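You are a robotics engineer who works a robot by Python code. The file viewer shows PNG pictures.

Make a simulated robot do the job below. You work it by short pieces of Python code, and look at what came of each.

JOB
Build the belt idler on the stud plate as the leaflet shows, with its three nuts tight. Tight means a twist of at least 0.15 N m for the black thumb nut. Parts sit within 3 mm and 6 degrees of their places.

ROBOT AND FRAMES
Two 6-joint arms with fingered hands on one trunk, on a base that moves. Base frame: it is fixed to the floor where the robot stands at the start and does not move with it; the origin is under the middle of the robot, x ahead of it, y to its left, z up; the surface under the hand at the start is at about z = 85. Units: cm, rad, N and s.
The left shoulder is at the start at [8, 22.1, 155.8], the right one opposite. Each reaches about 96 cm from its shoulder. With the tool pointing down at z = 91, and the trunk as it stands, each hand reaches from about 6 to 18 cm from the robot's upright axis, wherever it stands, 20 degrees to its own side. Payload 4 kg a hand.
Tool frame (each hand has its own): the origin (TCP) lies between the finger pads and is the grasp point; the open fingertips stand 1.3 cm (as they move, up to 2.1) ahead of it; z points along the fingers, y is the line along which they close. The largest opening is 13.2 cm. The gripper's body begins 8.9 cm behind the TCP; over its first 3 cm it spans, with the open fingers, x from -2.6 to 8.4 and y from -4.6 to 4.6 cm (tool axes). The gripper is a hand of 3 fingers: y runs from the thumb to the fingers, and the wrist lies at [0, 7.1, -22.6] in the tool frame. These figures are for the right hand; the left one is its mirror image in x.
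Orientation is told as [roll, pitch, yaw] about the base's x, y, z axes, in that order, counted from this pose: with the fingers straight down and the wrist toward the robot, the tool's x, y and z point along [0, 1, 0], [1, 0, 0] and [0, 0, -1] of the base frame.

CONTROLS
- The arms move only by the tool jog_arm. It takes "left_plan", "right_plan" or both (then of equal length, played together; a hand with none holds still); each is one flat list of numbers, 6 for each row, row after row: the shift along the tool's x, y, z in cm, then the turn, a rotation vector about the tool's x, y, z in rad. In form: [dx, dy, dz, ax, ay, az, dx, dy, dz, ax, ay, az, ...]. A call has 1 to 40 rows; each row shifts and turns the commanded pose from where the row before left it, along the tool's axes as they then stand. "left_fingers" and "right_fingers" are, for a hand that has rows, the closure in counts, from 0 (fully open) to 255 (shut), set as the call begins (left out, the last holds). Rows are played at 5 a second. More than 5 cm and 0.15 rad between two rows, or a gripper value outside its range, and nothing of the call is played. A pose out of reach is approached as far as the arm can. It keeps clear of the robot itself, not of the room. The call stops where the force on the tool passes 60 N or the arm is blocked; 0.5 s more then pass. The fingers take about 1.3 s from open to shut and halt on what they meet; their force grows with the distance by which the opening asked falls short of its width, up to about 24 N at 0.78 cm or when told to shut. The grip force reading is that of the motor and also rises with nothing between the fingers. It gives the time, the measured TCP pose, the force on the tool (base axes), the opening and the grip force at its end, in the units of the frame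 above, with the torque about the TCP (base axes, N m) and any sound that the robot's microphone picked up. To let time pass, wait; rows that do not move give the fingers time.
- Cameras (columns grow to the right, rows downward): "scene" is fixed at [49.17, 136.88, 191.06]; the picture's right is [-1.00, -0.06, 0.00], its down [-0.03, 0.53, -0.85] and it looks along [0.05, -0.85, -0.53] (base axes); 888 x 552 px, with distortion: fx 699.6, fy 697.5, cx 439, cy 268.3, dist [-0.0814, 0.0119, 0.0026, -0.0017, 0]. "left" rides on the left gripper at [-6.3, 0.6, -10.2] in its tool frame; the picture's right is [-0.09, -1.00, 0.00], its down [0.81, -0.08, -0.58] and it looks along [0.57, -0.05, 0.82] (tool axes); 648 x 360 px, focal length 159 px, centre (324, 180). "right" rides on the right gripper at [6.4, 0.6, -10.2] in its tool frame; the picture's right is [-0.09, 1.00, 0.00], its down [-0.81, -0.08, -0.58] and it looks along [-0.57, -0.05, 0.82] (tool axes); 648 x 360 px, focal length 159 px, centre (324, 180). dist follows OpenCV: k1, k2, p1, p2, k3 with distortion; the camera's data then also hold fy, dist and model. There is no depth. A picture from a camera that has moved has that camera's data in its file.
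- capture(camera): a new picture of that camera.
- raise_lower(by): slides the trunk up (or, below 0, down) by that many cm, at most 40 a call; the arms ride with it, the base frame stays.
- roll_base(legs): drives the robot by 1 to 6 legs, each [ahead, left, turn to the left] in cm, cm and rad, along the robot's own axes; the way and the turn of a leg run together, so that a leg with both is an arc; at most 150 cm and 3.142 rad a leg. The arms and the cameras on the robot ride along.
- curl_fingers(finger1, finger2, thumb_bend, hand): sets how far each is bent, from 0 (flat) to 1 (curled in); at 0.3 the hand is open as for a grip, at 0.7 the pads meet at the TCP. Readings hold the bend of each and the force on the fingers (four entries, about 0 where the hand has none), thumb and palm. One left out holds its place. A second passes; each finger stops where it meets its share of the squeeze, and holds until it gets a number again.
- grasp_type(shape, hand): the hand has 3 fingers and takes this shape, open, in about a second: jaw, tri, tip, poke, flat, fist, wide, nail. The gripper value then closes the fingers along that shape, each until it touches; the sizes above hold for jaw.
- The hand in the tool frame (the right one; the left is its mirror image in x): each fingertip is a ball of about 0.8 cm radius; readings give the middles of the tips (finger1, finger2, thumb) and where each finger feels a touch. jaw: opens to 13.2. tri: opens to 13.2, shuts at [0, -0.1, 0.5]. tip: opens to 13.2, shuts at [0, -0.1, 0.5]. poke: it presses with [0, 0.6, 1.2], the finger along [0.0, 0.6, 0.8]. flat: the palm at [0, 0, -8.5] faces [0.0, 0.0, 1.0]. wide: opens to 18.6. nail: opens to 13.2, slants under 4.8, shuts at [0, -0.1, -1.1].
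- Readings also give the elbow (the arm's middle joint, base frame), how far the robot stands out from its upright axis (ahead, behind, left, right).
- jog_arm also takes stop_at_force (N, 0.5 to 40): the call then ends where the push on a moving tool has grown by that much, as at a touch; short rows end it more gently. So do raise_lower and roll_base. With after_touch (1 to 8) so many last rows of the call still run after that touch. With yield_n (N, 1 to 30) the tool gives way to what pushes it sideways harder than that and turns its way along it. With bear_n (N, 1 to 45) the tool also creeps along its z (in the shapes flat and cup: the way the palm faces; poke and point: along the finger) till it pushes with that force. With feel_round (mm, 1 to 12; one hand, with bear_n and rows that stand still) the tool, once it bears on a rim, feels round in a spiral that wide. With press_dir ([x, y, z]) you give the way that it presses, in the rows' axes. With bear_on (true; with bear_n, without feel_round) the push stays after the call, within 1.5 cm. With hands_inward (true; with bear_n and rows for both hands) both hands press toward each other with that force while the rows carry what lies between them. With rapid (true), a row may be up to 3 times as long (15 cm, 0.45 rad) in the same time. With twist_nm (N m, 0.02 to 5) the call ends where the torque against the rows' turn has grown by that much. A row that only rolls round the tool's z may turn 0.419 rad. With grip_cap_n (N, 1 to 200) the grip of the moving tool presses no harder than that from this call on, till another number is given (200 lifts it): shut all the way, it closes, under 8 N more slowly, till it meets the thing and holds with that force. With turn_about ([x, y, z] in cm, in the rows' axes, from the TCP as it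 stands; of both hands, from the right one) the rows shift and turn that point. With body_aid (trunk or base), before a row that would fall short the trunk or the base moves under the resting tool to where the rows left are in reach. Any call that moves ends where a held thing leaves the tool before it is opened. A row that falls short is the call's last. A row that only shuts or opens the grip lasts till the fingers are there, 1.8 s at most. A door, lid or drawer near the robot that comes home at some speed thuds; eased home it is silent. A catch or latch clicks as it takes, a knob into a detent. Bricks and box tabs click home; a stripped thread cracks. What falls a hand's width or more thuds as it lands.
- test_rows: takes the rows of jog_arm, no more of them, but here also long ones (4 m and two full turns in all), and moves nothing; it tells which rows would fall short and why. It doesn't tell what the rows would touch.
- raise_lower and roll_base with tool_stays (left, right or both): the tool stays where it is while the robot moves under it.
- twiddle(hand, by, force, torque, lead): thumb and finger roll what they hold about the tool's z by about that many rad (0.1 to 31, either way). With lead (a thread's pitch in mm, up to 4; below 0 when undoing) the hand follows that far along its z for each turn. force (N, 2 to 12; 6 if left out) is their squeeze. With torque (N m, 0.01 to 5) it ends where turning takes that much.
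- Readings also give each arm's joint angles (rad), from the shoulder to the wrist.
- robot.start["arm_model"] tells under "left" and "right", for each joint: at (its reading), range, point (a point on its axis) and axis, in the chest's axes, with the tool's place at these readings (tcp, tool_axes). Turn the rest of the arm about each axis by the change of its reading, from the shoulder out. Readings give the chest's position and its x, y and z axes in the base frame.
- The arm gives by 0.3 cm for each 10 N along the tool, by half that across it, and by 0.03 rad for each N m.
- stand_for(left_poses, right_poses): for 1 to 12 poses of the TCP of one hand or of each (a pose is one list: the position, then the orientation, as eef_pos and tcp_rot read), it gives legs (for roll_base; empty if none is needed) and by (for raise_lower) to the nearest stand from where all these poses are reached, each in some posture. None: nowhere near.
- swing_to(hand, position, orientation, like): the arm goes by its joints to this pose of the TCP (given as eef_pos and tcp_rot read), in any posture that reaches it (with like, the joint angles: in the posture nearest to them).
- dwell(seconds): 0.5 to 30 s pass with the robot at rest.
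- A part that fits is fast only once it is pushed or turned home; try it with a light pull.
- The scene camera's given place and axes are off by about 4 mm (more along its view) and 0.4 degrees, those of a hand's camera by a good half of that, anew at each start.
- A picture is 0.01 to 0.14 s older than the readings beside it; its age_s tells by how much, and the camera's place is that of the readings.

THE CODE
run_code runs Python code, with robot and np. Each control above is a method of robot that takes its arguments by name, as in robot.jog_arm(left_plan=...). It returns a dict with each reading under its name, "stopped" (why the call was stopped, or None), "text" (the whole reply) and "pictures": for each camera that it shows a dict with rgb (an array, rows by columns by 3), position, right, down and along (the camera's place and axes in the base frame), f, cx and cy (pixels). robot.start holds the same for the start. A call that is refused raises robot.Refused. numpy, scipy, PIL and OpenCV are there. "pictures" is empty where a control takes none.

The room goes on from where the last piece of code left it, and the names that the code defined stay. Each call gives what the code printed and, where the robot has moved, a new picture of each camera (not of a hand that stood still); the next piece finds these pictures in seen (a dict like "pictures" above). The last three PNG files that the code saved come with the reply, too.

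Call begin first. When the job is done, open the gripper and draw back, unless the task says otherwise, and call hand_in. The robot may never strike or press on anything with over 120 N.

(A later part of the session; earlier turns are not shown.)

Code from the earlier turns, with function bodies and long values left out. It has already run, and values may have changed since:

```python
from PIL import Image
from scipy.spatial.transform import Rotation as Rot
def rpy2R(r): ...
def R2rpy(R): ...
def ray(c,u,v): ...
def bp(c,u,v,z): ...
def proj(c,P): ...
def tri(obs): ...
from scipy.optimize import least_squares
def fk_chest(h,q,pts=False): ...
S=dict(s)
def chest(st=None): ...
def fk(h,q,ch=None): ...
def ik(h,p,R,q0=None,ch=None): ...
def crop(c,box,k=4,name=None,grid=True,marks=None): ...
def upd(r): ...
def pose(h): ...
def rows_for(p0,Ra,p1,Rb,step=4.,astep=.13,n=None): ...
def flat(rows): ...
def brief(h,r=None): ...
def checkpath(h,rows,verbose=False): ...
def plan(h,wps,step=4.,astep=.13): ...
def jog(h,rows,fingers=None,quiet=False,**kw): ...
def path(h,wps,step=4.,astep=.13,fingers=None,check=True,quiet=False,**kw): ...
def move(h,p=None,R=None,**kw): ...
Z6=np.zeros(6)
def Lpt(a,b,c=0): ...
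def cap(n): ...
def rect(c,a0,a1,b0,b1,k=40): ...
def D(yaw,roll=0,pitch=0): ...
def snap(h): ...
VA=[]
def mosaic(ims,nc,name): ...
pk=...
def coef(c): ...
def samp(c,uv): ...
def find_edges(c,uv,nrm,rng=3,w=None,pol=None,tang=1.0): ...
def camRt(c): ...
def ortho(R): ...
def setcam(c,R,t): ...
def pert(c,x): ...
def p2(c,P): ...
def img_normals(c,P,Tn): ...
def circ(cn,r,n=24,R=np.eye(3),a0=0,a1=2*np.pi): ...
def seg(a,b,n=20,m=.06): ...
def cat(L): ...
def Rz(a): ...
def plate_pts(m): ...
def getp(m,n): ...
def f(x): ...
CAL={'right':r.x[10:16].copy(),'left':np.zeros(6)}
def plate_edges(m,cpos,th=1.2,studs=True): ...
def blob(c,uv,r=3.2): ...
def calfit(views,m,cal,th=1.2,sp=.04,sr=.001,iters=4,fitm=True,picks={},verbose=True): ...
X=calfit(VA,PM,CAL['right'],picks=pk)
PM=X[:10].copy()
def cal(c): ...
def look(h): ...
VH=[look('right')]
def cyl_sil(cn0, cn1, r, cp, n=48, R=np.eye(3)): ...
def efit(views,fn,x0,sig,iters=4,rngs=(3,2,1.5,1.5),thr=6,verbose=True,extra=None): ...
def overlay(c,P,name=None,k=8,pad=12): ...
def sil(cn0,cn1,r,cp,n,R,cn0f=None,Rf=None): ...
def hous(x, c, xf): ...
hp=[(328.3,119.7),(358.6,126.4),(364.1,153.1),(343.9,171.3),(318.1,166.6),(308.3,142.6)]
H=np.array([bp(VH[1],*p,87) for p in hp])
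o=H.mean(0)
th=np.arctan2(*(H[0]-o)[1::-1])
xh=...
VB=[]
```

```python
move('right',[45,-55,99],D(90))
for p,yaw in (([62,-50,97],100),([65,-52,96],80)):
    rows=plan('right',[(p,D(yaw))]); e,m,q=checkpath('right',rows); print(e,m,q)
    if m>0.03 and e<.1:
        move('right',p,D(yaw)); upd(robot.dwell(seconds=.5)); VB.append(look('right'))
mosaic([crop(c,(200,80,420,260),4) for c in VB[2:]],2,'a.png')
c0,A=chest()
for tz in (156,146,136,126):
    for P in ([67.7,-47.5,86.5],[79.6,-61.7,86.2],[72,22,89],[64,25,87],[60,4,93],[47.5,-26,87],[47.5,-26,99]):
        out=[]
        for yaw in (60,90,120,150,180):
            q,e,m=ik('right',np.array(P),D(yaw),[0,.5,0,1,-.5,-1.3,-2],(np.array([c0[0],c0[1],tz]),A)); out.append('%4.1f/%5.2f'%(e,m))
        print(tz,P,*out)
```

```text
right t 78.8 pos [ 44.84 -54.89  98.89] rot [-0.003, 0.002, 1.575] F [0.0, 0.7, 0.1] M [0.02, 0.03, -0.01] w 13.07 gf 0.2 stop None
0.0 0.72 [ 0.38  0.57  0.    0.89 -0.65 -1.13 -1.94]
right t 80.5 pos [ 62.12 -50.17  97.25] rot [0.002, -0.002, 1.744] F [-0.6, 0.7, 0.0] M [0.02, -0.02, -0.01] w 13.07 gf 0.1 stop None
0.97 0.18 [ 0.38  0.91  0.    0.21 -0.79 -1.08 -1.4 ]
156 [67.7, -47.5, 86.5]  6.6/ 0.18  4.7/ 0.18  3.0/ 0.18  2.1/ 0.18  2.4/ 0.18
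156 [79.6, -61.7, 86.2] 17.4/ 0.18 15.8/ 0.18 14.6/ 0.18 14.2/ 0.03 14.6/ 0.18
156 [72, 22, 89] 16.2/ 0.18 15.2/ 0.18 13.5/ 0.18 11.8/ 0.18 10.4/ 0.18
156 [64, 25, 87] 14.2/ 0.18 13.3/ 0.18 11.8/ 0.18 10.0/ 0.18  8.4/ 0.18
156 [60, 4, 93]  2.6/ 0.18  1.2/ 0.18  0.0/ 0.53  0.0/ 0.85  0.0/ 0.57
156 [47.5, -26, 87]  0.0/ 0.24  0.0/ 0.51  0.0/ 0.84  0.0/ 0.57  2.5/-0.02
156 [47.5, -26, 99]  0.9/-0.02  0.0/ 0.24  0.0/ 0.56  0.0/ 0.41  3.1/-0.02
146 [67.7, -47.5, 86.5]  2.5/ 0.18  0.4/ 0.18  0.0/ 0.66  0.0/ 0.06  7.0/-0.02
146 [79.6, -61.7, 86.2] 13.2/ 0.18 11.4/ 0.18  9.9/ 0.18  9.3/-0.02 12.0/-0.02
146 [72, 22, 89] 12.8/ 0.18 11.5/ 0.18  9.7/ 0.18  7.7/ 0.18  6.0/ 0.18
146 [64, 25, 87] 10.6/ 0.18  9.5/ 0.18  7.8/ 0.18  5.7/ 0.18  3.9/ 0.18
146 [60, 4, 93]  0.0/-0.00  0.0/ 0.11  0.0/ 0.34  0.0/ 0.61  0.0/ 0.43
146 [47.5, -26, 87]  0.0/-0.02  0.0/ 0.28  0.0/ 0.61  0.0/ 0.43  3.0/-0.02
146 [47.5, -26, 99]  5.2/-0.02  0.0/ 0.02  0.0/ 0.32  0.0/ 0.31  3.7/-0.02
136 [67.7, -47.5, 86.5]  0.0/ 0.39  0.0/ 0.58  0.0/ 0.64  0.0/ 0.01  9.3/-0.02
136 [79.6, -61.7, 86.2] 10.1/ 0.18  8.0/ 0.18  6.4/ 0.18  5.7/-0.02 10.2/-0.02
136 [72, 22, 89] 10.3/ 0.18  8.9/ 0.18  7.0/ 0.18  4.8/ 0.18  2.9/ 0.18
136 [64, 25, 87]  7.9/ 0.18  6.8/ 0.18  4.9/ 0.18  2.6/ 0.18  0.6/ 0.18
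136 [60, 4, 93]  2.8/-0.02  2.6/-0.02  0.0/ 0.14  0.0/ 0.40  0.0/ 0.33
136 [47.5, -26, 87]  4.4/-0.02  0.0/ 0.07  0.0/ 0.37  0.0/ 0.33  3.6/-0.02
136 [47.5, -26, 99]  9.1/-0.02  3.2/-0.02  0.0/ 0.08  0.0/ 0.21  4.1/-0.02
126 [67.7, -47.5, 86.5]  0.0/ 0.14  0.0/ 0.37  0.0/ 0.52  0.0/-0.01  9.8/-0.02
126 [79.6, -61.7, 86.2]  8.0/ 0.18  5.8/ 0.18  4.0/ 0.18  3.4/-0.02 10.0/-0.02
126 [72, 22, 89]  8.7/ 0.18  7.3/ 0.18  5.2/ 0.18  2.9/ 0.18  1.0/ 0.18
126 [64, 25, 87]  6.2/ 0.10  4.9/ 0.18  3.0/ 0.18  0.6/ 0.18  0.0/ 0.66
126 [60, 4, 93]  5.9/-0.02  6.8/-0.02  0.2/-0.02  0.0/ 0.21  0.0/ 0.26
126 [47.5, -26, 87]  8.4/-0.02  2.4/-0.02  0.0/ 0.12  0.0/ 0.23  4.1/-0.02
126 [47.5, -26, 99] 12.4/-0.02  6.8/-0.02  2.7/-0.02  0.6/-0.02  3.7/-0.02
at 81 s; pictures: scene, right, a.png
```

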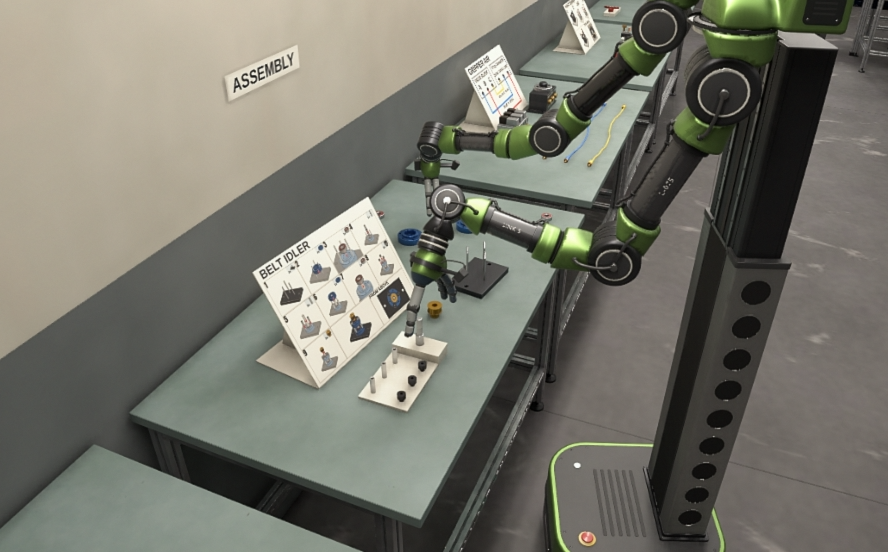

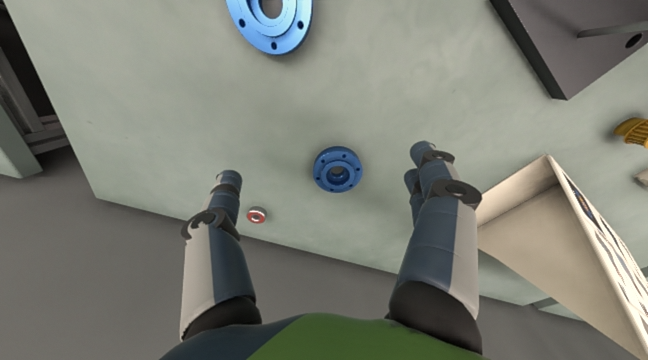

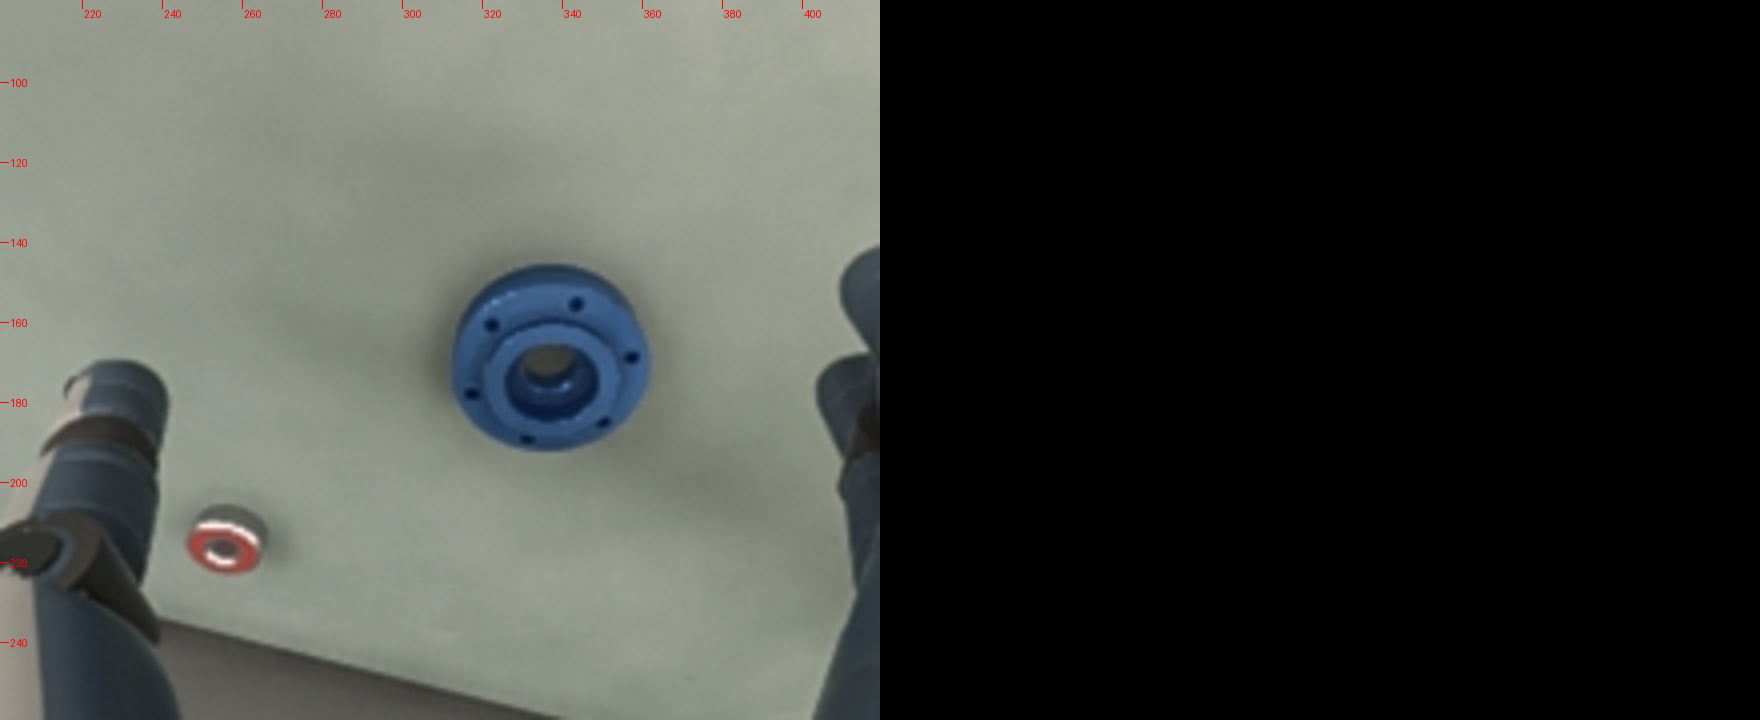

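```python
AX=PM[:3].copy()
def obs_pose(dirdeg,dist,z,tilt=0.,off=10):
    # left camera at azimuth dirdeg from the assembly axis; tool z is turned 'off' degrees so that the assembly is in the clear part of the picture
    a=np.radians(dirdeg); cp=np.array([AX[0]+dist*np.cos(a),AX[1]+dist*np.sin(a),z])
    R=rpy2R([0,-np.pi/2+tilt,a+np.pi-np.radians(off)])
    return cp-R@[-6.3,.6,-10.2],R
for d in (100,115,130,145,160):
    for tilt in (0,.25):
        p,R=obs_pose(d,18,97,tilt)
        q,e,m=ik('left',p,R,[0,.3,0,1.5,0.5,-1.2,0]); print(d,tilt,p,q,round(e,1),round(m,2),p+R@[0,7.1,-22.6])
```

```text
100 0 [ 50.7  -18.58  96.4 ] [-0.4   0.43  0.    0.59  1.06 -0.94 -1.8 ] 0.0 0.55 [ 50.7    4.02 103.5 ]
100 0.25 [ 50.7  -18.11  93.9 ] [-0.44  0.38  0.    0.78  0.69 -0.98 -1.47] 0.0 0.74 [ 50.7    2.03 106.37]
115 0 [ 48.65 -18.01  96.4 ] [-0.48  0.15  0.    1.01  0.97 -0.75 -1.43] 0.0 0.98 [ 42.8    3.82 103.5 ]
115 0.25 [ 48.52 -17.56  93.9 ] [-0.52  0.15  0.    1.11  0.57 -0.88 -1.08] 0.0 1.07 [ 43.31   1.89 106.37]
130 0 [ 46.51 -18.    96.4 ] [-0.64 -0.    0.    1.2   0.72 -0.47 -0.93] 0.0 1.15 [ 35.21   1.57 103.5 ]
130 0.25 [ 46.28 -17.6   93.9 ] [-0.67  0.01  0.    1.28  0.33 -0.73 -0.57] 0.0 1.16 [ 36.21  -0.15 106.37]
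145 0 [ 44.45 -18.54  96.4 ] [-0.88 -0.06  0.    1.26 -0.21 -0.34  0.25] 0.0 0.99 [ 28.47  -2.56 103.5 ]
145 0.25 [ 44.12 -18.21  93.9 ] [-0.87 -0.04  0.    1.34 -0.08 -0.67  0.13] 0.0 1.0 [ 29.88  -3.97 106.37]
160 0 [ 42.6  -19.59  96.4 ] [-1.11 -0.01  0.    1.21 -0.86 -0.59  1.16] 0.0 0.76 [ 23.02  -8.29 103.5 ]
160 0.25 [ 42.19 -19.36  93.9 ] [-1.08 -0.    0.    1.29 -0.44 -0.79  0.79] 0.0 0.79 [ 24.75  -9.29 106.37]
at 81 s; pictures: none, as the robot has not moved
```

```python
p,R=obs_pose(140,24,100,.25)
wps=[([50,10,106],D(-90,0,-.6)),(p+[-2,6,5],R),(p,R)]
print(checkpath('left',plan('left',wps),True))
```

```text
[ 56.81  16.78 105.13] [-0.21  0.26  0.    1.6  -0.59 -1.66 -1.93] 0.0 0.34
[ 55.67  15.65 105.27] [-0.19  0.25  0.    1.63 -0.52 -1.73 -1.87] 0.0 0.28
[ 54.54  14.52 105.42] [-0.18  0.24  0.    1.66 -0.44 -1.79 -1.8 ] 0.0 0.22
[ 53.4   13.39 105.56] [-0.17  0.22  0.    1.69 -0.36 -1.84 -1.73] 0.0 0.17
[ 52.27  12.26 105.71] [-0.15  0.2   0.    1.72 -0.28 -1.88 -1.65] 0.0 0.13
[ 51.13  11.13 105.85] [-0.14  0.17  0.    1.75 -0.19 -1.91 -1.57] 0.0 0.1
[ 50.  10. 106.] [-0.12  0.14  0.    1.78 -0.1  -1.93 -1.49] 0.0 0.07
[ 48.53   7.74 105.49] [-0.14  0.06  0.    1.84 -0.02 -1.88 -1.35] 0.0 0.13
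[ 47.06   5.48 104.97] [-0.17 -0.02  0.    1.89  0.06 -1.8  -1.22] 0.0 0.2
[ 45.58   3.22 104.46] [-0.2  -0.1   0.    1.93  0.13 -1.7  -1.09] 0.0 0.31
[ 44.11   0.96 103.95] [-0.26 -0.18  0.    1.96  0.18 -1.57 -0.95] 0.0 0.43
[ 42.64  -1.3  103.43] [-0.33 -0.26  0.    1.97  0.22 -1.42 -0.82] 0.0 0.59
[ 41.17  -3.56 102.92] [-0.43 -0.32  0.    1.96  0.23 -1.25 -0.66] 0.0 0.6
[ 39.7   -5.82 102.41] [-0.55 -0.37  0.    1.93  0.21 -1.06 -0.47] 0.0 0.63
[ 38.23  -8.09 101.9 ] [-0.7  -0.4   0.    1.89  0.13 -0.88 -0.22] 0.0 0.68
[ 38.89 -10.09 100.23] [-0.75 -0.34  0.    1.8   0.1  -0.84 -0.17] 0.0 0.77
[ 39.56 -12.09  98.56] [-0.79 -0.28  0.    1.7   0.07 -0.8  -0.12] 0.0 0.86
[ 40.23 -14.09  96.9 ] [-0.82 -0.22  0.    1.6   0.05 -0.76 -0.08] 0.0 0.93
(np.float64(0.0), np.float64(0.07), array([-0.82, -0.22,  0.  ,  1.6 ,  0.05, -0.76, -0.08]))
at 81 s; pictures: none, as the robot has not moved
```

```python
path('left',wps,fingers=225); upd(robot.dwell(seconds=.5)); VL=[snap('left')]
for d,dist,z,tilt,off in ((115,23,104,.5,25),(160,23,104,.5,25),(140,22,110,.8,15),(140,22,97,.15,15)):
    p,R=obs_pose(d,dist,z,tilt,off); print(p)
    move('left',p,R); upd(robot.dwell(seconds=.5)); VL.append(snap('left'))
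mosaic([Image.fromarray(c['rgb']) for c in VL],2,'a.png')
```

```text
left t 86.0 pos [ 40.23 -13.85  96.57] rot [0.025, -1.317, -0.897] F [-0.3, -0.1, -0.3] M [0.02, 0.0, 0.03] w 1.5 gf 0.0 stop None
[ 44.11 -13.92  98.58]
left t 88.3 pos [ 44.17 -14.31  98.82] rot [0.002, -1.079, -1.575] F [-0.2, 0.2, -0.7] M [0.0, 0.05, -0.02] w 1.5 gf 0.0 stop None
[ 36.5  -19.91  98.58]
left t 90.8 pos [ 36.36 -19.73  98.47] rot [0.001, -1.067, -0.791] F [0.5, 0.7, 0.1] M [0.02, -0.01, -0.01] w 1.5 gf 0.0 stop None
[ 39.66 -13.82 102.26]
left t 92.5 pos [ 39.75 -13.67 102.48] rot [-0.01, -0.774, -0.948] F [-0.1, 0.4, 0.9] M [-0.01, 0.0, -0.02] w 1.5 gf 0.2 stop None
[ 41.57 -16.54  94.88]
left t 94.6 pos [ 41.67 -16.71  94.75] rot [0.023, -1.414, -0.989] F [0.0, -0.3, -0.8] M [0.0, -0.03, 0.01] w 1.51 gf 0.1 stop None
at 95 s; pictures: scene, left, a.png
```

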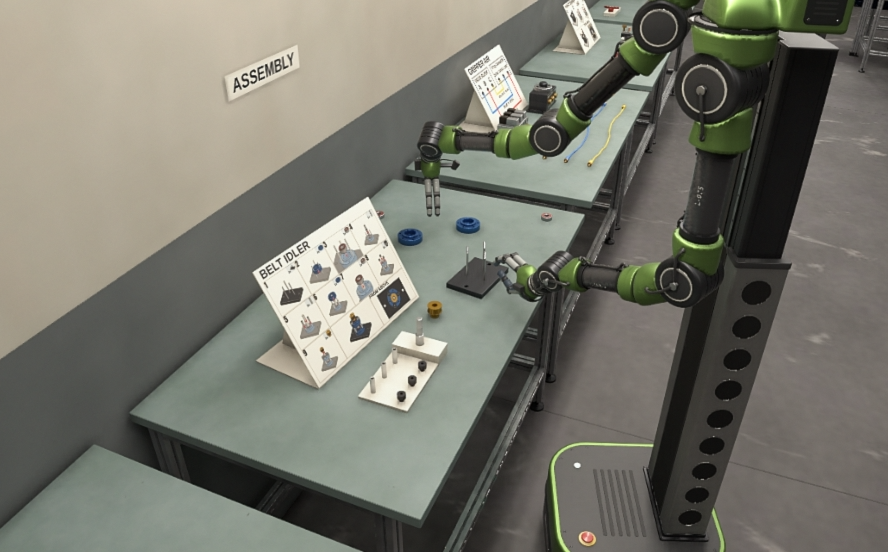

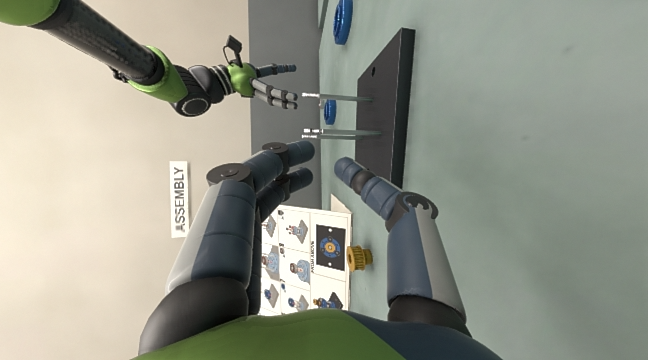

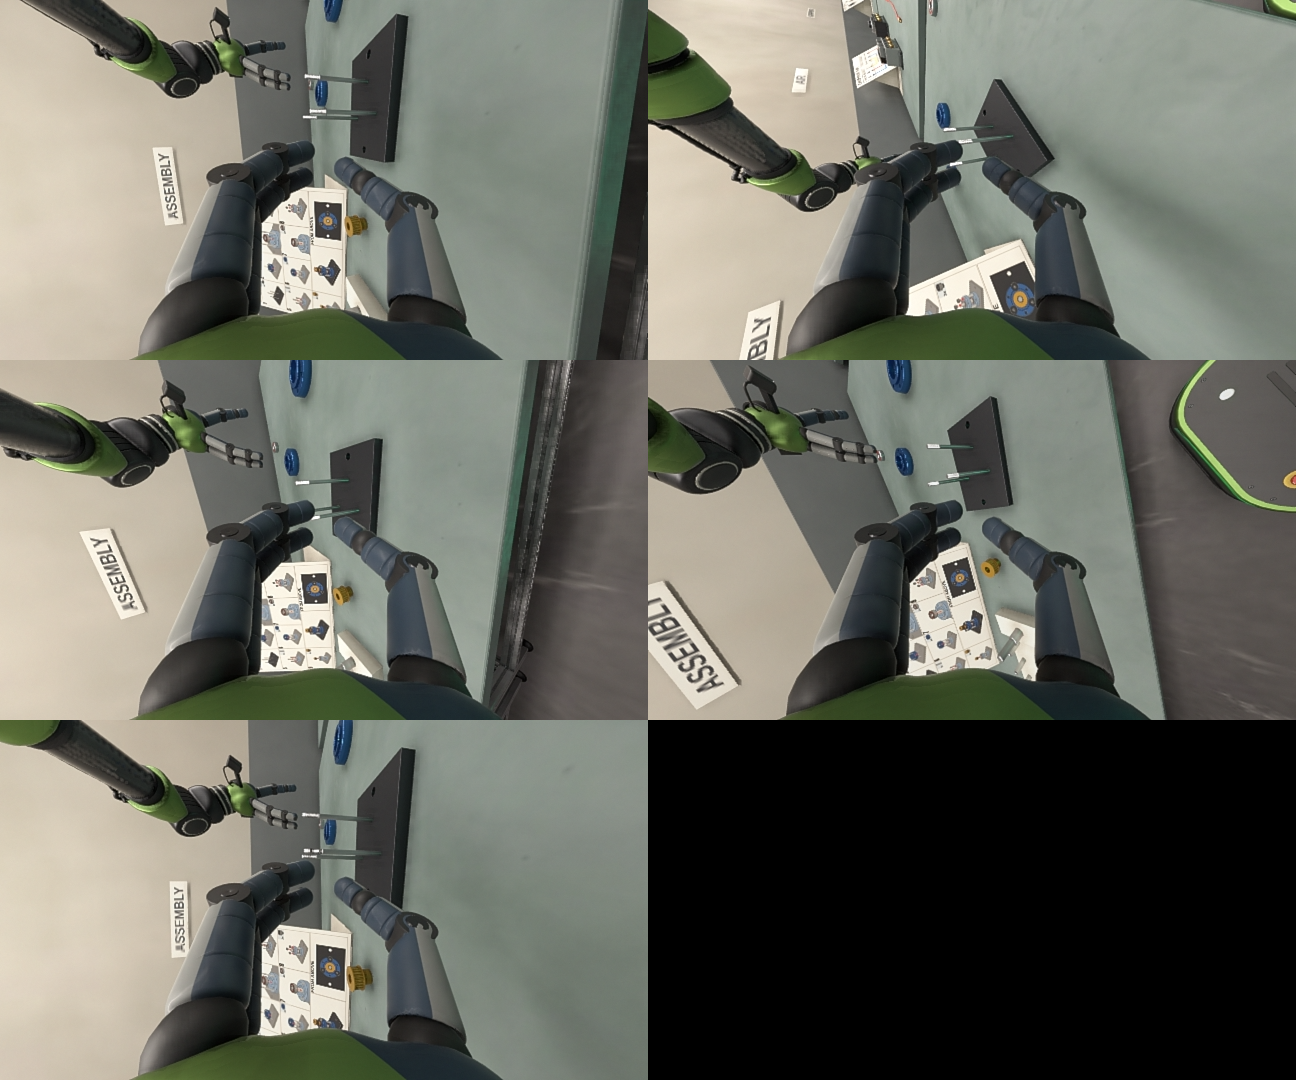

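```python
PM[4:10]=[16.03,11.03,6.6,.54,3.1,9.3]
def fn_plate(x,c,xf):
    m=PM.copy(); m[:4]=x[:4]; return plate_edges(m,c['position'])
xp=efit([cal(c) for c in VA],fn_plate,PM[:4],[.5,.5,.5,.1]); 
PMfree=X[:10].copy()
PM[:]=PMfree; PM[8]=3.11
XL=calfit(VL,PM,np.zeros(6),fitm=False,iters=4)
CAL['left']=XL[11:17].copy()
def studpts(m):
    cs,hs,ss=plate_pts(m); return np.array(ss)
mosaic([overlay(cal(c),np.vstack([plate_edges(PM,c['position'])[0],studpts(PM)]),k=4) for c in (VL[0],VL[1],VL[3],VL[4])],4,'a.png')
```

```text
fit [47.485, -26.13, 86.299, -2.071] 
 sd [0.003, 0.003, 0.007, 0.0] n 1173 / 1240 cost 470.7
76.7 [47.527, -26.1045, 86.191, -2.0702, 16.0983, 11.0813, 6.6334, 0.5408, 3.11, 9.3482, 1.3367, -0.0985, 0.0832, 0.189, 0.0003, 0.016, 0.0061]
74.2 [47.527, -26.1045, 86.191, -2.07, 16.0983, 11.0813, 6.6335, 0.5407, 3.11, 9.3482, 1.4033, 0.1247, 0.1209, 0.1961, 0.0019, 0.0098, 0.0042]
51.6 [47.527, -26.1045, 86.191, -2.07, 16.0983, 11.0813, 6.6335, 0.5407, 3.11, 9.3482, 1.4054, 0.1276, 0.1162, 0.1904, 0.0017, 0.0097, 0.0042]
51.6 [47.527, -26.1045, 86.191, -2.07, 16.0983, 11.0813, 6.6335, 0.5407, 3.11, 9.3482, 1.4055, 0.1276, 0.1164, 0.1904, 0.0017, 0.0097, 0.0042]
sd [0.001, 0.001, 0.001, 0.001, 0.001, 0.001, 0.001, 0.001, 0.001, 0.001, 0.025, 0.063, 0.068, 0.051, 0.002, 0.002, 0.002]
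[[ 0.01  0.01 -0.02 -0.    0.04  0.01]
 [ 0.    0.02  0.01 -0.05 -0.02  0.01]
 [ 0.01 -0.08 -0.03  0.17  0.04  0.01]
 [-0.02  0.07  0.03 -0.15 -0.07  0.  ]
 [-0.   -0.02  0.01  0.03  0.01 -0.02]]
at 95 s; pictures: none, as the robot has not moved
```

```python
from scipy.sparse import lil_matrix
def jointfit(views,x,iters=3,picks={}):
    n=len(views); x=np.r_[x,np.zeros(6*n)]
    def cam(x,i):
        c0=views[i]; k=11 if c0['hand']=='right' else 17
        return pert(pert(c0,x[k:k+6]),x[23+6*i:29+6*i])
    for it in range(iters):
        obs=[]
        for i in range(n):
            c=cam(x,i); cp=c['position']
            P,Tn=plate_edges(x[:10],cp,x[10]); uv,nr=img_normals(c,P,Tn)
            q,st=find_edges(c,uv,nr,2 if it<1 else 1.5); obs.append((cp,q,nr,st>8))
        def fi(x,i):
            c=cam(x,i); cp,q,nr,ok=obs[i]
            P,_=plate_edges(x[:10],cp,x[10]); e=(((p2(c,P)-q)*nr).sum(1))[ok]/.3
            o=[np.sign(e)*np.sqrt(np.log1p(e*e))*.6]
            for nme in picks.get(i,{}):
                if nme[0]=='s': o.append((proj(c,getp(x[:10],nme))-picks[i][nme])/.3)
            o+=[x[23+6*i:26+6*i]/.04,x[26+6*i:29+6*i]/.001]
            return np.concatenate(o)
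        def pri(x): return np.r_[(x[6]-6.6)/.02,(x[4]-16.03)/.03,(x[5]-11.03)/.03,x[11:14]/.35,x[14:17]/.007,x[17:20]/.35,x[20:23]/.007]
        f=lambda x: np.concatenate([fi(x,i) for i in range(n)]+[pri(x)])
        sz=[len(fi(x,i)) for i in range(n)]; Sp=lil_matrix((sum(sz)+len(pri(x)),len(x))); Sp[:,:23]=1; o=0
        for i in range(n): Sp[o:o+sz[i],23+6*i:29+6*i]=1; o+=sz[i]
        for k in range(4):
            from scipy.optimize._numdiff import approx_derivative
            J=approx_derivative(f,x,method='2-point',abs_step=1e-6,sparsity=Sp).toarray(); x=x-np.linalg.lstsq(J,f(x),rcond=None)[0]
        print(round((f(x)**2).sum()/2,1),np.round(x[:23],4).tolist())
    print('sd',np.round(np.sqrt(np.diag(np.linalg.inv(J.T@J)))[:23],3).tolist())
    return x
XJ=jointfit(VA+VL,np.r_[PM,1.4,CAL['right'],CAL['left']],picks=pk)
print(np.round(XJ[23:].reshape(-1,6)*[1,1,1,100,100,100],2))
```

```text
134.3 [47.5118, -26.085, 86.3055, -2.0672, 16.0227, 11.0293, 6.6083, 0.5268, 3.1158, 9.2904, 1.4928, 0.186, -0.4493, -0.1845, 0.0026, -0.0002, -0.0012, 0.1903, 0.0374, 0.1194, -0.0019, 0.0059, 0.0024]
116.8 [47.5116, -26.0865, 86.3053, -2.0672, 16.0227, 11.0286, 6.6086, 0.5289, 3.1151, 9.2909, 1.4934, 0.1853, -0.4489, -0.1833, 0.0026, -0.0002, -0.0012, 0.1891, 0.0356, 0.1204, -0.0018, 0.006, 0.0025]
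116.0 [47.5119, -26.0864, 86.3053, -2.0672, 16.0226, 11.0285, 6.6086, 0.5288, 3.1151, 9.2906, 1.4973, 0.1852, -0.4489, -0.1831, 0.0026, -0.0002, -0.0012, 0.1972, 0.0351, 0.118, -0.0019, 0.0058, 0.0023]
sd [0.035, 0.034, 0.061, 0.002, 0.021, 0.016, 0.01, 0.005, 0.013, 0.039, 0.027, 0.043, 0.053, 0.056, 0.001, 0.002, 0.002, 0.08, 0.079, 0.069, 0.003, 0.002, 0.002]
[[-0.03 -0.07 -0.02  0.12 -0.04 -0.01]
 [ 0.    0.02  0.03 -0.05 -0.    0.01]
 [-0.01  0.01 -0.03  0.    0.01 -0.03]
 [ 0.02  0.   -0.04 -0.    0.03  0.  ]
 [ 0.03  0.01  0.07 -0.04  0.01  0.01]
 [ 0.06 -0.06 -0.03  0.11  0.07  0.05]
 [-0.    0.02  0.03 -0.04 -0.01  0.02]
 [-0.06  0.01 -0.03  0.01 -0.08 -0.05]
 [ 0.02  0.    0.02 -0.01  0.05 -0.01]
 [-0.01  0.04  0.   -0.08 -0.03 -0.01]
 [ 0.01  0.01 -0.03  0.    0.02 -0.  ]
 [-0.    0.01  0.02 -0.03 -0.01  0.02]
 [ 0.02 -0.06 -0.02  0.14  0.04  0.01]
 [-0.    0.05  0.04 -0.14 -0.02  0.01]
 [-0.02 -0.02 -0.    0.03 -0.02 -0.03]]
at 95 s; pictures: none, as the robot has not moved
```

```python
PM=XJ[:10].copy(); PTH=1.45; CAL['right']=XJ[11:17].copy(); CAL['left']=XJ[17:23].copy(); AX=PM[:3].copy(); ZT=84.87
MNT={}
for h,vs in (('right',VA+VH+VB),('left',VL)):
    ts=[];Rs=[]
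    for c in vs:
        if '_raw' in c: pass
        R,t=camRt(c)
        if c is not None and any(c is v for v in VH+VB):
            # undo the older calibration
            old=X[11:17]; R=R@Rot.from_rotvec(old[3:]).as_matrix().T; t=t-R@old[:3]
        ts.append(c['tR'].T@(t-c['tp'])); Rs.append(Rot.from_matrix(ortho(c['tR'].T@R)))
    MNT[h]=(np.mean(ts,0),Rot.concatenate(Rs).mean().as_matrix()); print(h,np.round(MNT[h][0],3),np.std(ts,0),np.round(MNT[h][1],4))
Mx=np.diag([-1,1,1.])
tm=(MNT['right'][0]*17+Mx@MNT['left'][0]*5)/22; print(tm)
tm=np.array([6.35,.56,-10.17])
MNT['right']=(tm,MNT['right'][1]); MNT['left']=(Mx@tm,Mx@MNT['right'][1]@Mx); print(np.round(MNT['left'][1],4))
def look(h):
    c=snap(h); R,t=camRt(c); Rt=ortho(R)@MNT[h][1].T; pt=t-Rt@MNT[h][0]
    d=cal(c); d['raw']=c
    d['tp']=.85*pt+.15*c['tp']; d['tR']=Rt@Rot.from_rotvec(.2*Rot.from_matrix(Rt.T@c['tR']).as_rotvec()).as_matrix()
    return d
def settle(h,t=.5): upd(robot.dwell(seconds=t)); return look(h)
def rel(h,dp=(0,0,0),dR=None,step=3,astep=.12,n=None,tail=0,**kw):
    p,R=pose(h); R1=R if dR is None else dR@R
    return jog(h,rows_for(p,R,p+np.array(dp,float),R1,step,astep,n)+[Z6]*tail,**kw)
def fine(h,p,R,tol=.06,n=3,verbose=True):
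    p=np.array(p,float)
    for i in range(n+1):
        c=settle(h); dp=p-c['tp']; dR=R@c['tR'].T; a=Rot.from_matrix(dR).as_rotvec()
        if verbose: print('  fine err',dp,np.round(a,4).tolist())
        if (np.linalg.norm(dp)<tol and np.linalg.norm(a)<.004) or i==n: return c
        rel(h,dp,dR,quiet=True)
def cnt(w): return int(round(255*(1-w/13.15)))
def recal(c):
    R,t=camRt(c); old=X[11:17]; R=R@Rot.from_rotvec(old[3:]).as_matrix().T; t=t-R@old[:3]; return cal(setcam(c,R,t))
xh=efit([recal(c) for c in VH]+[cal(VA[i]) for i in (0,1,4,6)],hous,xh,[.5,.5,.1,.2,.5,.5,.3,.1,.5,.5,.5],iters=3)
p,R=obs_pose(132,24,97,.15,15); move('left',p,R)
YH=np.degrees(xh[3])%60+120; print(YH)
move('right',[xh[0],xh[1],92],D(YH),fingers=cnt(9.6))
c=fine('right',[xh[0],xh[1],90],D(YH))
```

```text
right [  6.33   0.56 -10.13] [0.09 0.08 0.07] [[-0.09 -0.81 -0.57]
 [ 1.   -0.08 -0.05]
 [-0.   -0.58  0.82]]
left [ -6.39   0.71 -10.14] [0.11 0.04 0.02] [[-0.09  0.81  0.57]
 [-1.   -0.08 -0.05]
 [ 0.   -0.57  0.82]]
[  6.34   0.59 -10.14]
[[-0.09  0.81  0.57]
 [-1.   -0.08 -0.05]
 [ 0.   -0.58  0.82]]
fit [50.833, -55.871, 84.866, -3.084, 3.743, 1.847, 3.111, 0.266, 2.497, 2.421, 1.763] 
 sd [0.003, 0.003, 0.012, 0.001, 0.004, 0.013, 0.004, 0.003, 0.004, 0.012, 0.004] n 1041 / 1260 cost 360.1
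left t 96.1 pos [ 41.35 -14.09  95.09] rot [0.028, -1.424, -1.127] F [-0.7, -0.2, 0.3] M [-0.02, -0.01, -0.03] w 1.51 gf 0.1 stop None
123.3131245271004
right t 97.5 pos [ 50.63 -56.08  92.01] rot [0.001, 0.006, 2.15] F [-0.5, -1.1, 0.1] M [-0.01, -0.03, -0.03] w 9.67 gf 0.1 stop None
  fine err [ 0.29  0.28 -1.87] [0.0069, 0.0019, 0.0032]
  fine err [-0.1   0.15 -0.09] [-0.0033, -0.001, 0.0022]
  fine err [-0.14 -0.27  0.03] [-0.0053, -0.0004, -0.0065]
  fine err [ 0.1  -0.05 -0.01] [0.0016, 0.0064, 0.0015]
at 102 s; pictures: scene, right, left
```

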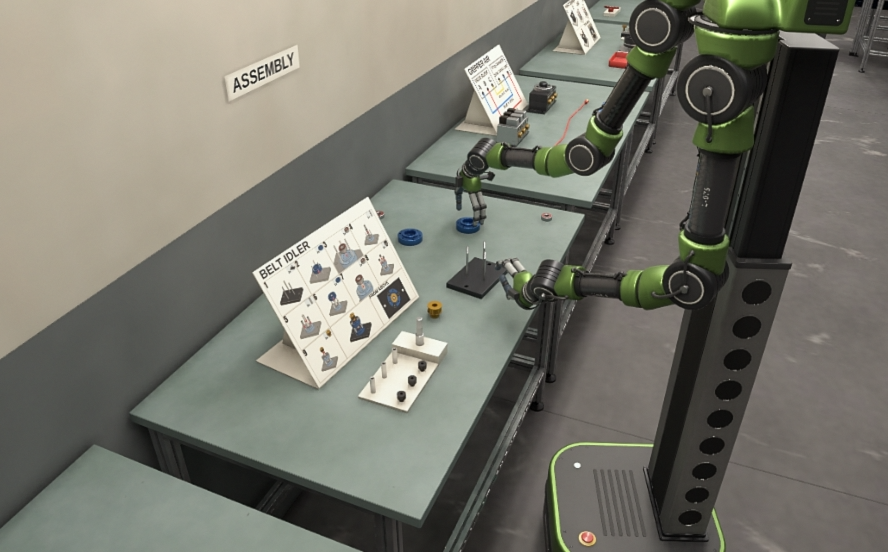

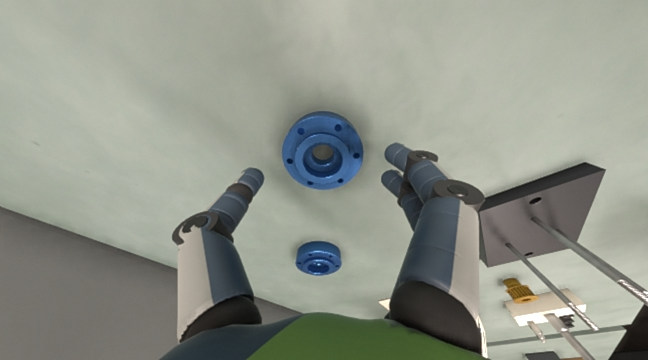

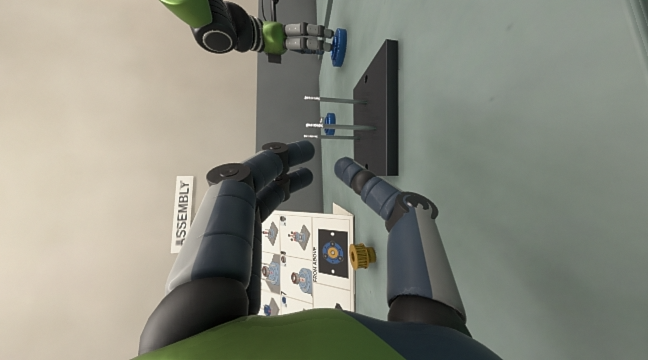

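```python
HM=xh.copy()
def fn_h(x,c,xf):
    a=HM.copy();a[:4]=x[:4]; b=HM.copy(); b[:4]=xf[:4]; return hous(a,c,b)
def meas():
    c=settle('right'); x=efit([c],fn_h,HM[:4],[.5,.5,.5,.1],iters=2,verbose=False)
    vis=c['tp']-(x[:3]-HM[:3])
    return c,vis
ref=np.array([xh[0],xh[1],90])
c,v=meas(); print('start',c['tp']-ref,v-ref)
cum=np.zeros(3)
for d in [(.05,0,0)]*4+[(-.05,0,0)]*4+[(0,.05,0)]*4+[(0,-.05,0)]*4:
    rel('right',d,quiet=True); cum+=d; c,v=meas()
    print(cum,'read',np.array(S['right_eef_pos'])-ref,'cam',c['tp']-ref,'vis',v-ref,S['right_joint angles'],S['chest position'])
```

```text
start [-0.1   0.05  0.01] [ 0.03  0.04 -0.04]
[0.05 0.   0.  ] read [0.1  0.07 0.04] cam [0.07 0.12 0.07] vis [0.1  0.04 0.04] [0.62, 0.291, 0.0, 1.117, -0.34, -0.766, -2.599] [0.26, -0.07, 156.9]
[0.1 0.  0. ] read [0.19 0.03 0.11] cam [ 0.16 -0.07  0.06] vis [0.18 0.02 0.07] [0.62, 0.295, 0.0, 1.114, -0.34, -0.766, -2.599] [0.26, -0.07, 156.9]
[0.15 0.   0.  ] read [ 0.21 -0.1   0.1 ] cam [0.26 0.01 0.04] vis [ 0.25 -0.01  0.06] [0.618, 0.297, 0.0, 1.108, -0.342, -0.764, -2.595] [0.26, -0.07, 156.9]
[0.2 0.  0. ] read [0.34 0.19 0.07] cam [ 0.27  0.16 -0.  ] vis [0.36 0.11 0.04] [0.616, 0.298, 0.0, 1.107, -0.346, -0.764, -2.592] [0.26, -0.07, 156.9]
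[0.15 0.   0.  ] read [0.31 0.2  0.24] cam [0.23 0.18 0.07] vis [0.3  0.1  0.09] [0.616, 0.295, 0.0, 1.112, -0.344, -0.766, -2.594] [0.26, -0.07, 156.9]
[0.1 0.  0. ] read [0.31 0.2  0.24] cam [0.23 0.18 0.07] vis [0.3  0.1  0.09] [0.616, 0.295, 0.0, 1.112, -0.344, -0.766, -2.594] [0.26, -0.07, 156.9]
[0.05 0.   0.  ] read [0.29 0.05 0.12] cam [0.25 0.23 0.11] vis [0.19 0.05 0.03] [0.618, 0.293, 0.0, 1.114, -0.342, -0.766, -2.595] [0.26, -0.07, 156.9]
[0. 0. 0.] read [0.2  0.21 0.03] cam [0.03 0.28 0.02] vis [0.11 0.17 0.01] [0.618, 0.288, 0.0, 1.121, -0.342, -0.766, -2.595] [0.26, -0.07, 156.9]
[0.   0.05 0.  ] read [0.06 0.28 0.24] cam [0.09 0.26 0.08] vis [0.16 0.21 0.11] [0.616, 0.29, 0.0, 1.121, -0.342, -0.768, -2.595] [0.26, -0.07, 156.9]
[0.  0.1 0. ] read [0.06 0.28 0.25] cam [0.09 0.26 0.09] vis [0.16 0.2  0.11] [0.616, 0.29, 0.0, 1.121, -0.342, -0.768, -2.595] [0.26, -0.07, 156.9]
[0.   0.15 0.  ] read [0.05 0.28 0.24] cam [0.08 0.26 0.08] vis [0.15 0.2  0.11] [0.616, 0.29, 0.0, 1.121, -0.342, -0.768, -2.595] [0.26, -0.07, 156.9]
[0.  0.2 0. ] read [0.23 0.39 0.22] cam [0.22 0.32 0.1 ] vis [0.15 0.31 0.09] [0.614, 0.288, 0.0, 1.122, -0.344, -0.77, -2.594] [0.26, -0.07, 156.9]
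[0.   0.15 0.  ] read [0.22 0.39 0.22] cam [0.21 0.32 0.1 ] vis [0.15 0.31 0.08] [0.614, 0.288, 0.0, 1.122, -0.344, -0.77, -2.594] [0.26, -0.07, 156.9]
[0.  0.1 0. ] read [0.28 0.38 0.12] cam [0.23 0.25 0.07] vis [0.25 0.22 0.03] [0.614, 0.293, 0.0, 1.114, -0.344, -0.766, -2.592] [0.26, -0.07, 156.9]
[0.   0.05 0.  ] read [0.3  0.05 0.07] cam [0.21 0.07 0.17] vis [0.25 0.09 0.09] [0.616, 0.295, 0.0, 1.115, -0.342, -0.768, -2.595] [0.26, -0.07, 156.9]
[0. 0. 0.] read [0.29 0.05 0.07] cam [0.2  0.07 0.17] vis [0.25 0.1  0.08] [0.616, 0.293, 0.0, 1.115, -0.342, -0.768, -2.595] [0.26, -0.07, 156.9]
at 117 s; pictures: scene
```

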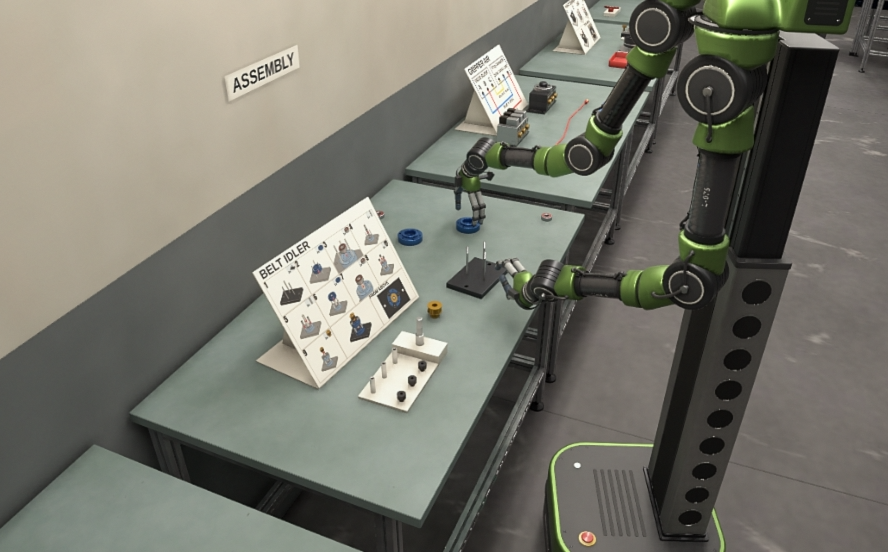

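```python
c=settle('right'); tgt=np.array([xh[0]-.05,xh[1],86.42])
rel('right',tgt-c['tp'],D(YH)@c['tR'].T,step=1,stop_at_force=6)
c,v=meas(); print(c['tp']-tgt,v-tgt,R2rpy(c['tR']),S['right_fingertips'])
CG0=c
```

```text
right t 119.5 pos [ 50.79 -55.86  86.4 ] rot [0.003, 0.0, 2.151] F [0.2, -0.7, -0.3] M [-0.04, 0.01, -0.02] w 9.65 gf 0.1 stop None
[-0.05  0.02 -0.08] [ 0.01 -0.05 -0.06] [ 0.   -0.    2.15] [[1.18, 5.67, 0.57], [-1.19, 5.61, 0.48], [-0.03, -5.72, 0.37]]
at 120 s; pictures: scene, right
```

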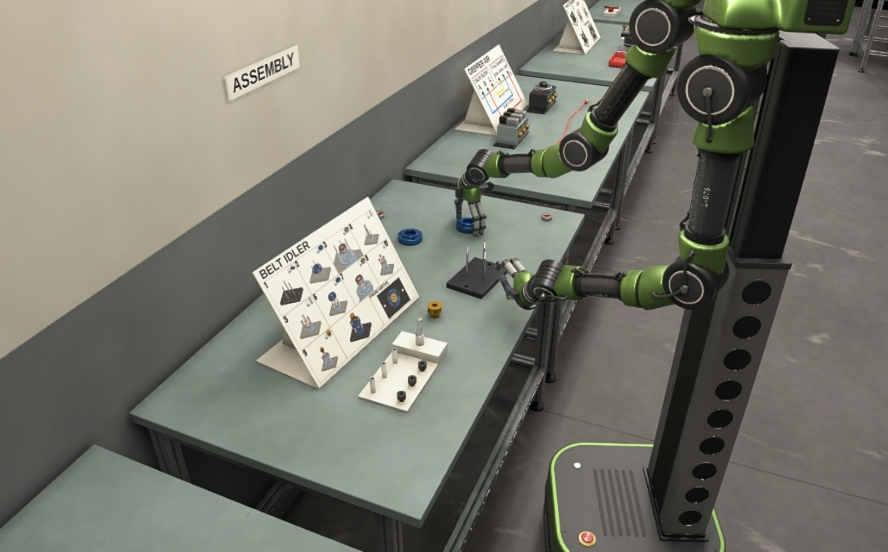

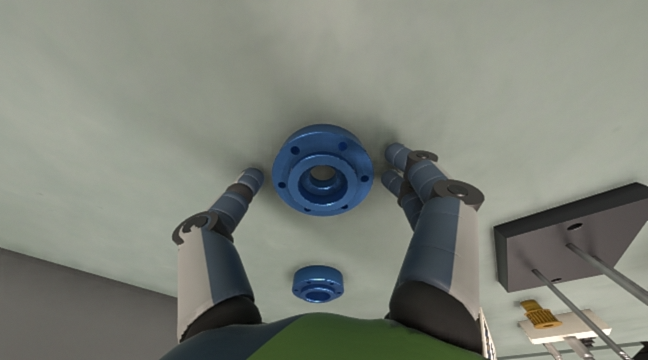

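```python
def hous6(x,c,xf,HMm=None):
    # x: bottom centre (3), turn about z, tilt (2)
    H=HM
    def fr(x): return np.array(x[:3]),Rot.from_rotvec([x[4],x[5],0]).as_matrix()@Rz(x[3])
    o,R=fr(x); of,Rf=fr(xf); ez=R[:,2]
    L=[sil(o,o+ez*H[5],H[4],c['position'],72,R,of,Rf)]
    for k in range(6):
        a=k*np.pi/3; L.append(circ(o+R@[H[6]*np.cos(a),H[6]*np.sin(a),H[5]],H[7],12,R))
    L.append(circ(o+ez*H[9],H[8],30,R)); L.append(circ(o+ez*H[9],H[10],36,R))
    return cat(L)
def tool_of(c,p): return c['tR'].T@(np.array(p)-c['tp'])
x6=efit([CG0],hous6,np.r_[HM[:4],0,0],[.5,.5,.5,.1,.1,.1]); print(tool_of(CG0,x6[:3]))
r=jog('right',[Z6]*6,fingers=255,grip_cap_n=16); print(r['text'])
CG1=settle('right'); x6=efit([CG1],hous6,x6,[.5,.5,.5,.1,.1,.1]); print(tool_of(CG1,x6[:3]))
rel('right',(0,0,3),step=.8)
CG2=settle('right',1); x6b=efit([CG2],hous6,x6+np.r_[CG2['tp']-CG1['tp'],0,0,0],[.5,.5,.5,.1,.1,.1]); print(tool_of(CG2,x6b[:3]),S['right_mean force'])
overlay(CG2,hous6(x6b,CG2,x6b)[0],'a.png',k=8,pad=25)
```

```text
fit [50.772, -55.797, 84.838, -3.084, 0.0, 0.001] 
 sd [0.007, 0.005, 0.008, 0.002, 0.002, 0.002] n 201 / 210 cost 53.9
[-0.07  0.02  1.5 ]
right t 123.1 pos [ 50.75 -55.81  86.36] rot [0.004, -0.004, 2.15] F [-0.7, 1.1, 1.2] M [0.14, 0.06, 0.02] w 6.76 gf 16.1 stop None
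time: 123.1
left_eef_pos: [41.36, -14.09, 95.1]
left_tcp_rot: [0.03, -1.425, -1.127]
left_wrist_force: [-0.5, -0.2, 0.5]
left_mean force: [-0.03, 0.09, -0.04]
left_moment: [0.03, -0.04, -0.03]
left_gripper_width: 1.51
left_finger_force: 0.1
left_shape: jaw
left_bend: [0.65, 0.65, 0.66]
left_finger forces: [0.0, 0.0, 0.0, 0.0, 0.1, 0.0]
left_fingertips: [[-1.23, 1.62, 0.52], [1.2, 1.7, 0.48], [-0.07, -1.62, 0.41]]
left_joint angles: [-0.634, -0.166, 0.0, 1.433, 0.504, -0.654, -0.773]
left_elbow: [6.13, 23.58, 119.17]
right_eef_pos: [50.75, -55.81, 86.36]
right_tcp_rot: [0.004, -0.004, 2.15]
right_wrist_force: [-0.7, 1.1, 1.2]
right_mean force: [-0.19, 0.27, 0.59]
right_moment: [0.14, 0.06, 0.02]
right_gripper_width: 6.76
right_finger_force: 16.1
right_shape: jaw
right_bend: [0.5, 0.49, 0.49]
right_finger forces: [9.0, 9.2, 0.0, 0.1, 15.9, 0.0]
right_fingertips: [[1.2, 4.15, 0.51], [-1.19, 4.31, 0.59], [-0.04, -4.27, 0.36]]
right_touch: [[0.9, 3.88, 0.58], [-1.05, 3.78, 0.62], [-0.02, -3.69, 0.44]]
right_joint angles: [0.621, 0.344, 0.0, 0.929, -0.396, -0.649, -2.531]
right_elbow: [21.24, -31.3, 122.71]
right joints allow a turn about the tool's z of: [1.047, -0.175]
trunk travel left (down, up): [-82.1, 1.9]
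robot x, y, heading: [-0.37, -0.08, 0.002]
stands out: [55.8, 29.0, 32.0, 62.7]
chest position: [0.25, -0.05, 156.9]
chest axes: [[1.0, 0.0, -0.0016], [0.0, 1.0, 0.0009], [0.0016, -0.0009, 1.0]]
fit [50.781, -55.848, 84.932, -3.089, -0.005, -0.003] 
 sd [0.006, 0.005, 0.008, 0.002, 0.002, 0.002] n 199 / 210 cost 51.9
[-0.08  0.05  1.46]
right t 125.0 pos [ 50.73 -55.89  89.45] rot [0.003, -0.002, 2.149] F [-0.2, 0.2, -1.4] M [-0.04, -0.01, -0.02] w 6.76 gf 16.0 stop None
fit [50.9, -55.909, 87.871, -3.086, -0.009, -0.006] 
 sd [0.007, 0.005, 0.008, 0.002, 0.002, 0.002] n 200 / 210 cost 56.0
[-0.09  0.02  1.49] [0.03, -0.1, -1.95]
at 126 s; pictures: scene, right, a.png
```

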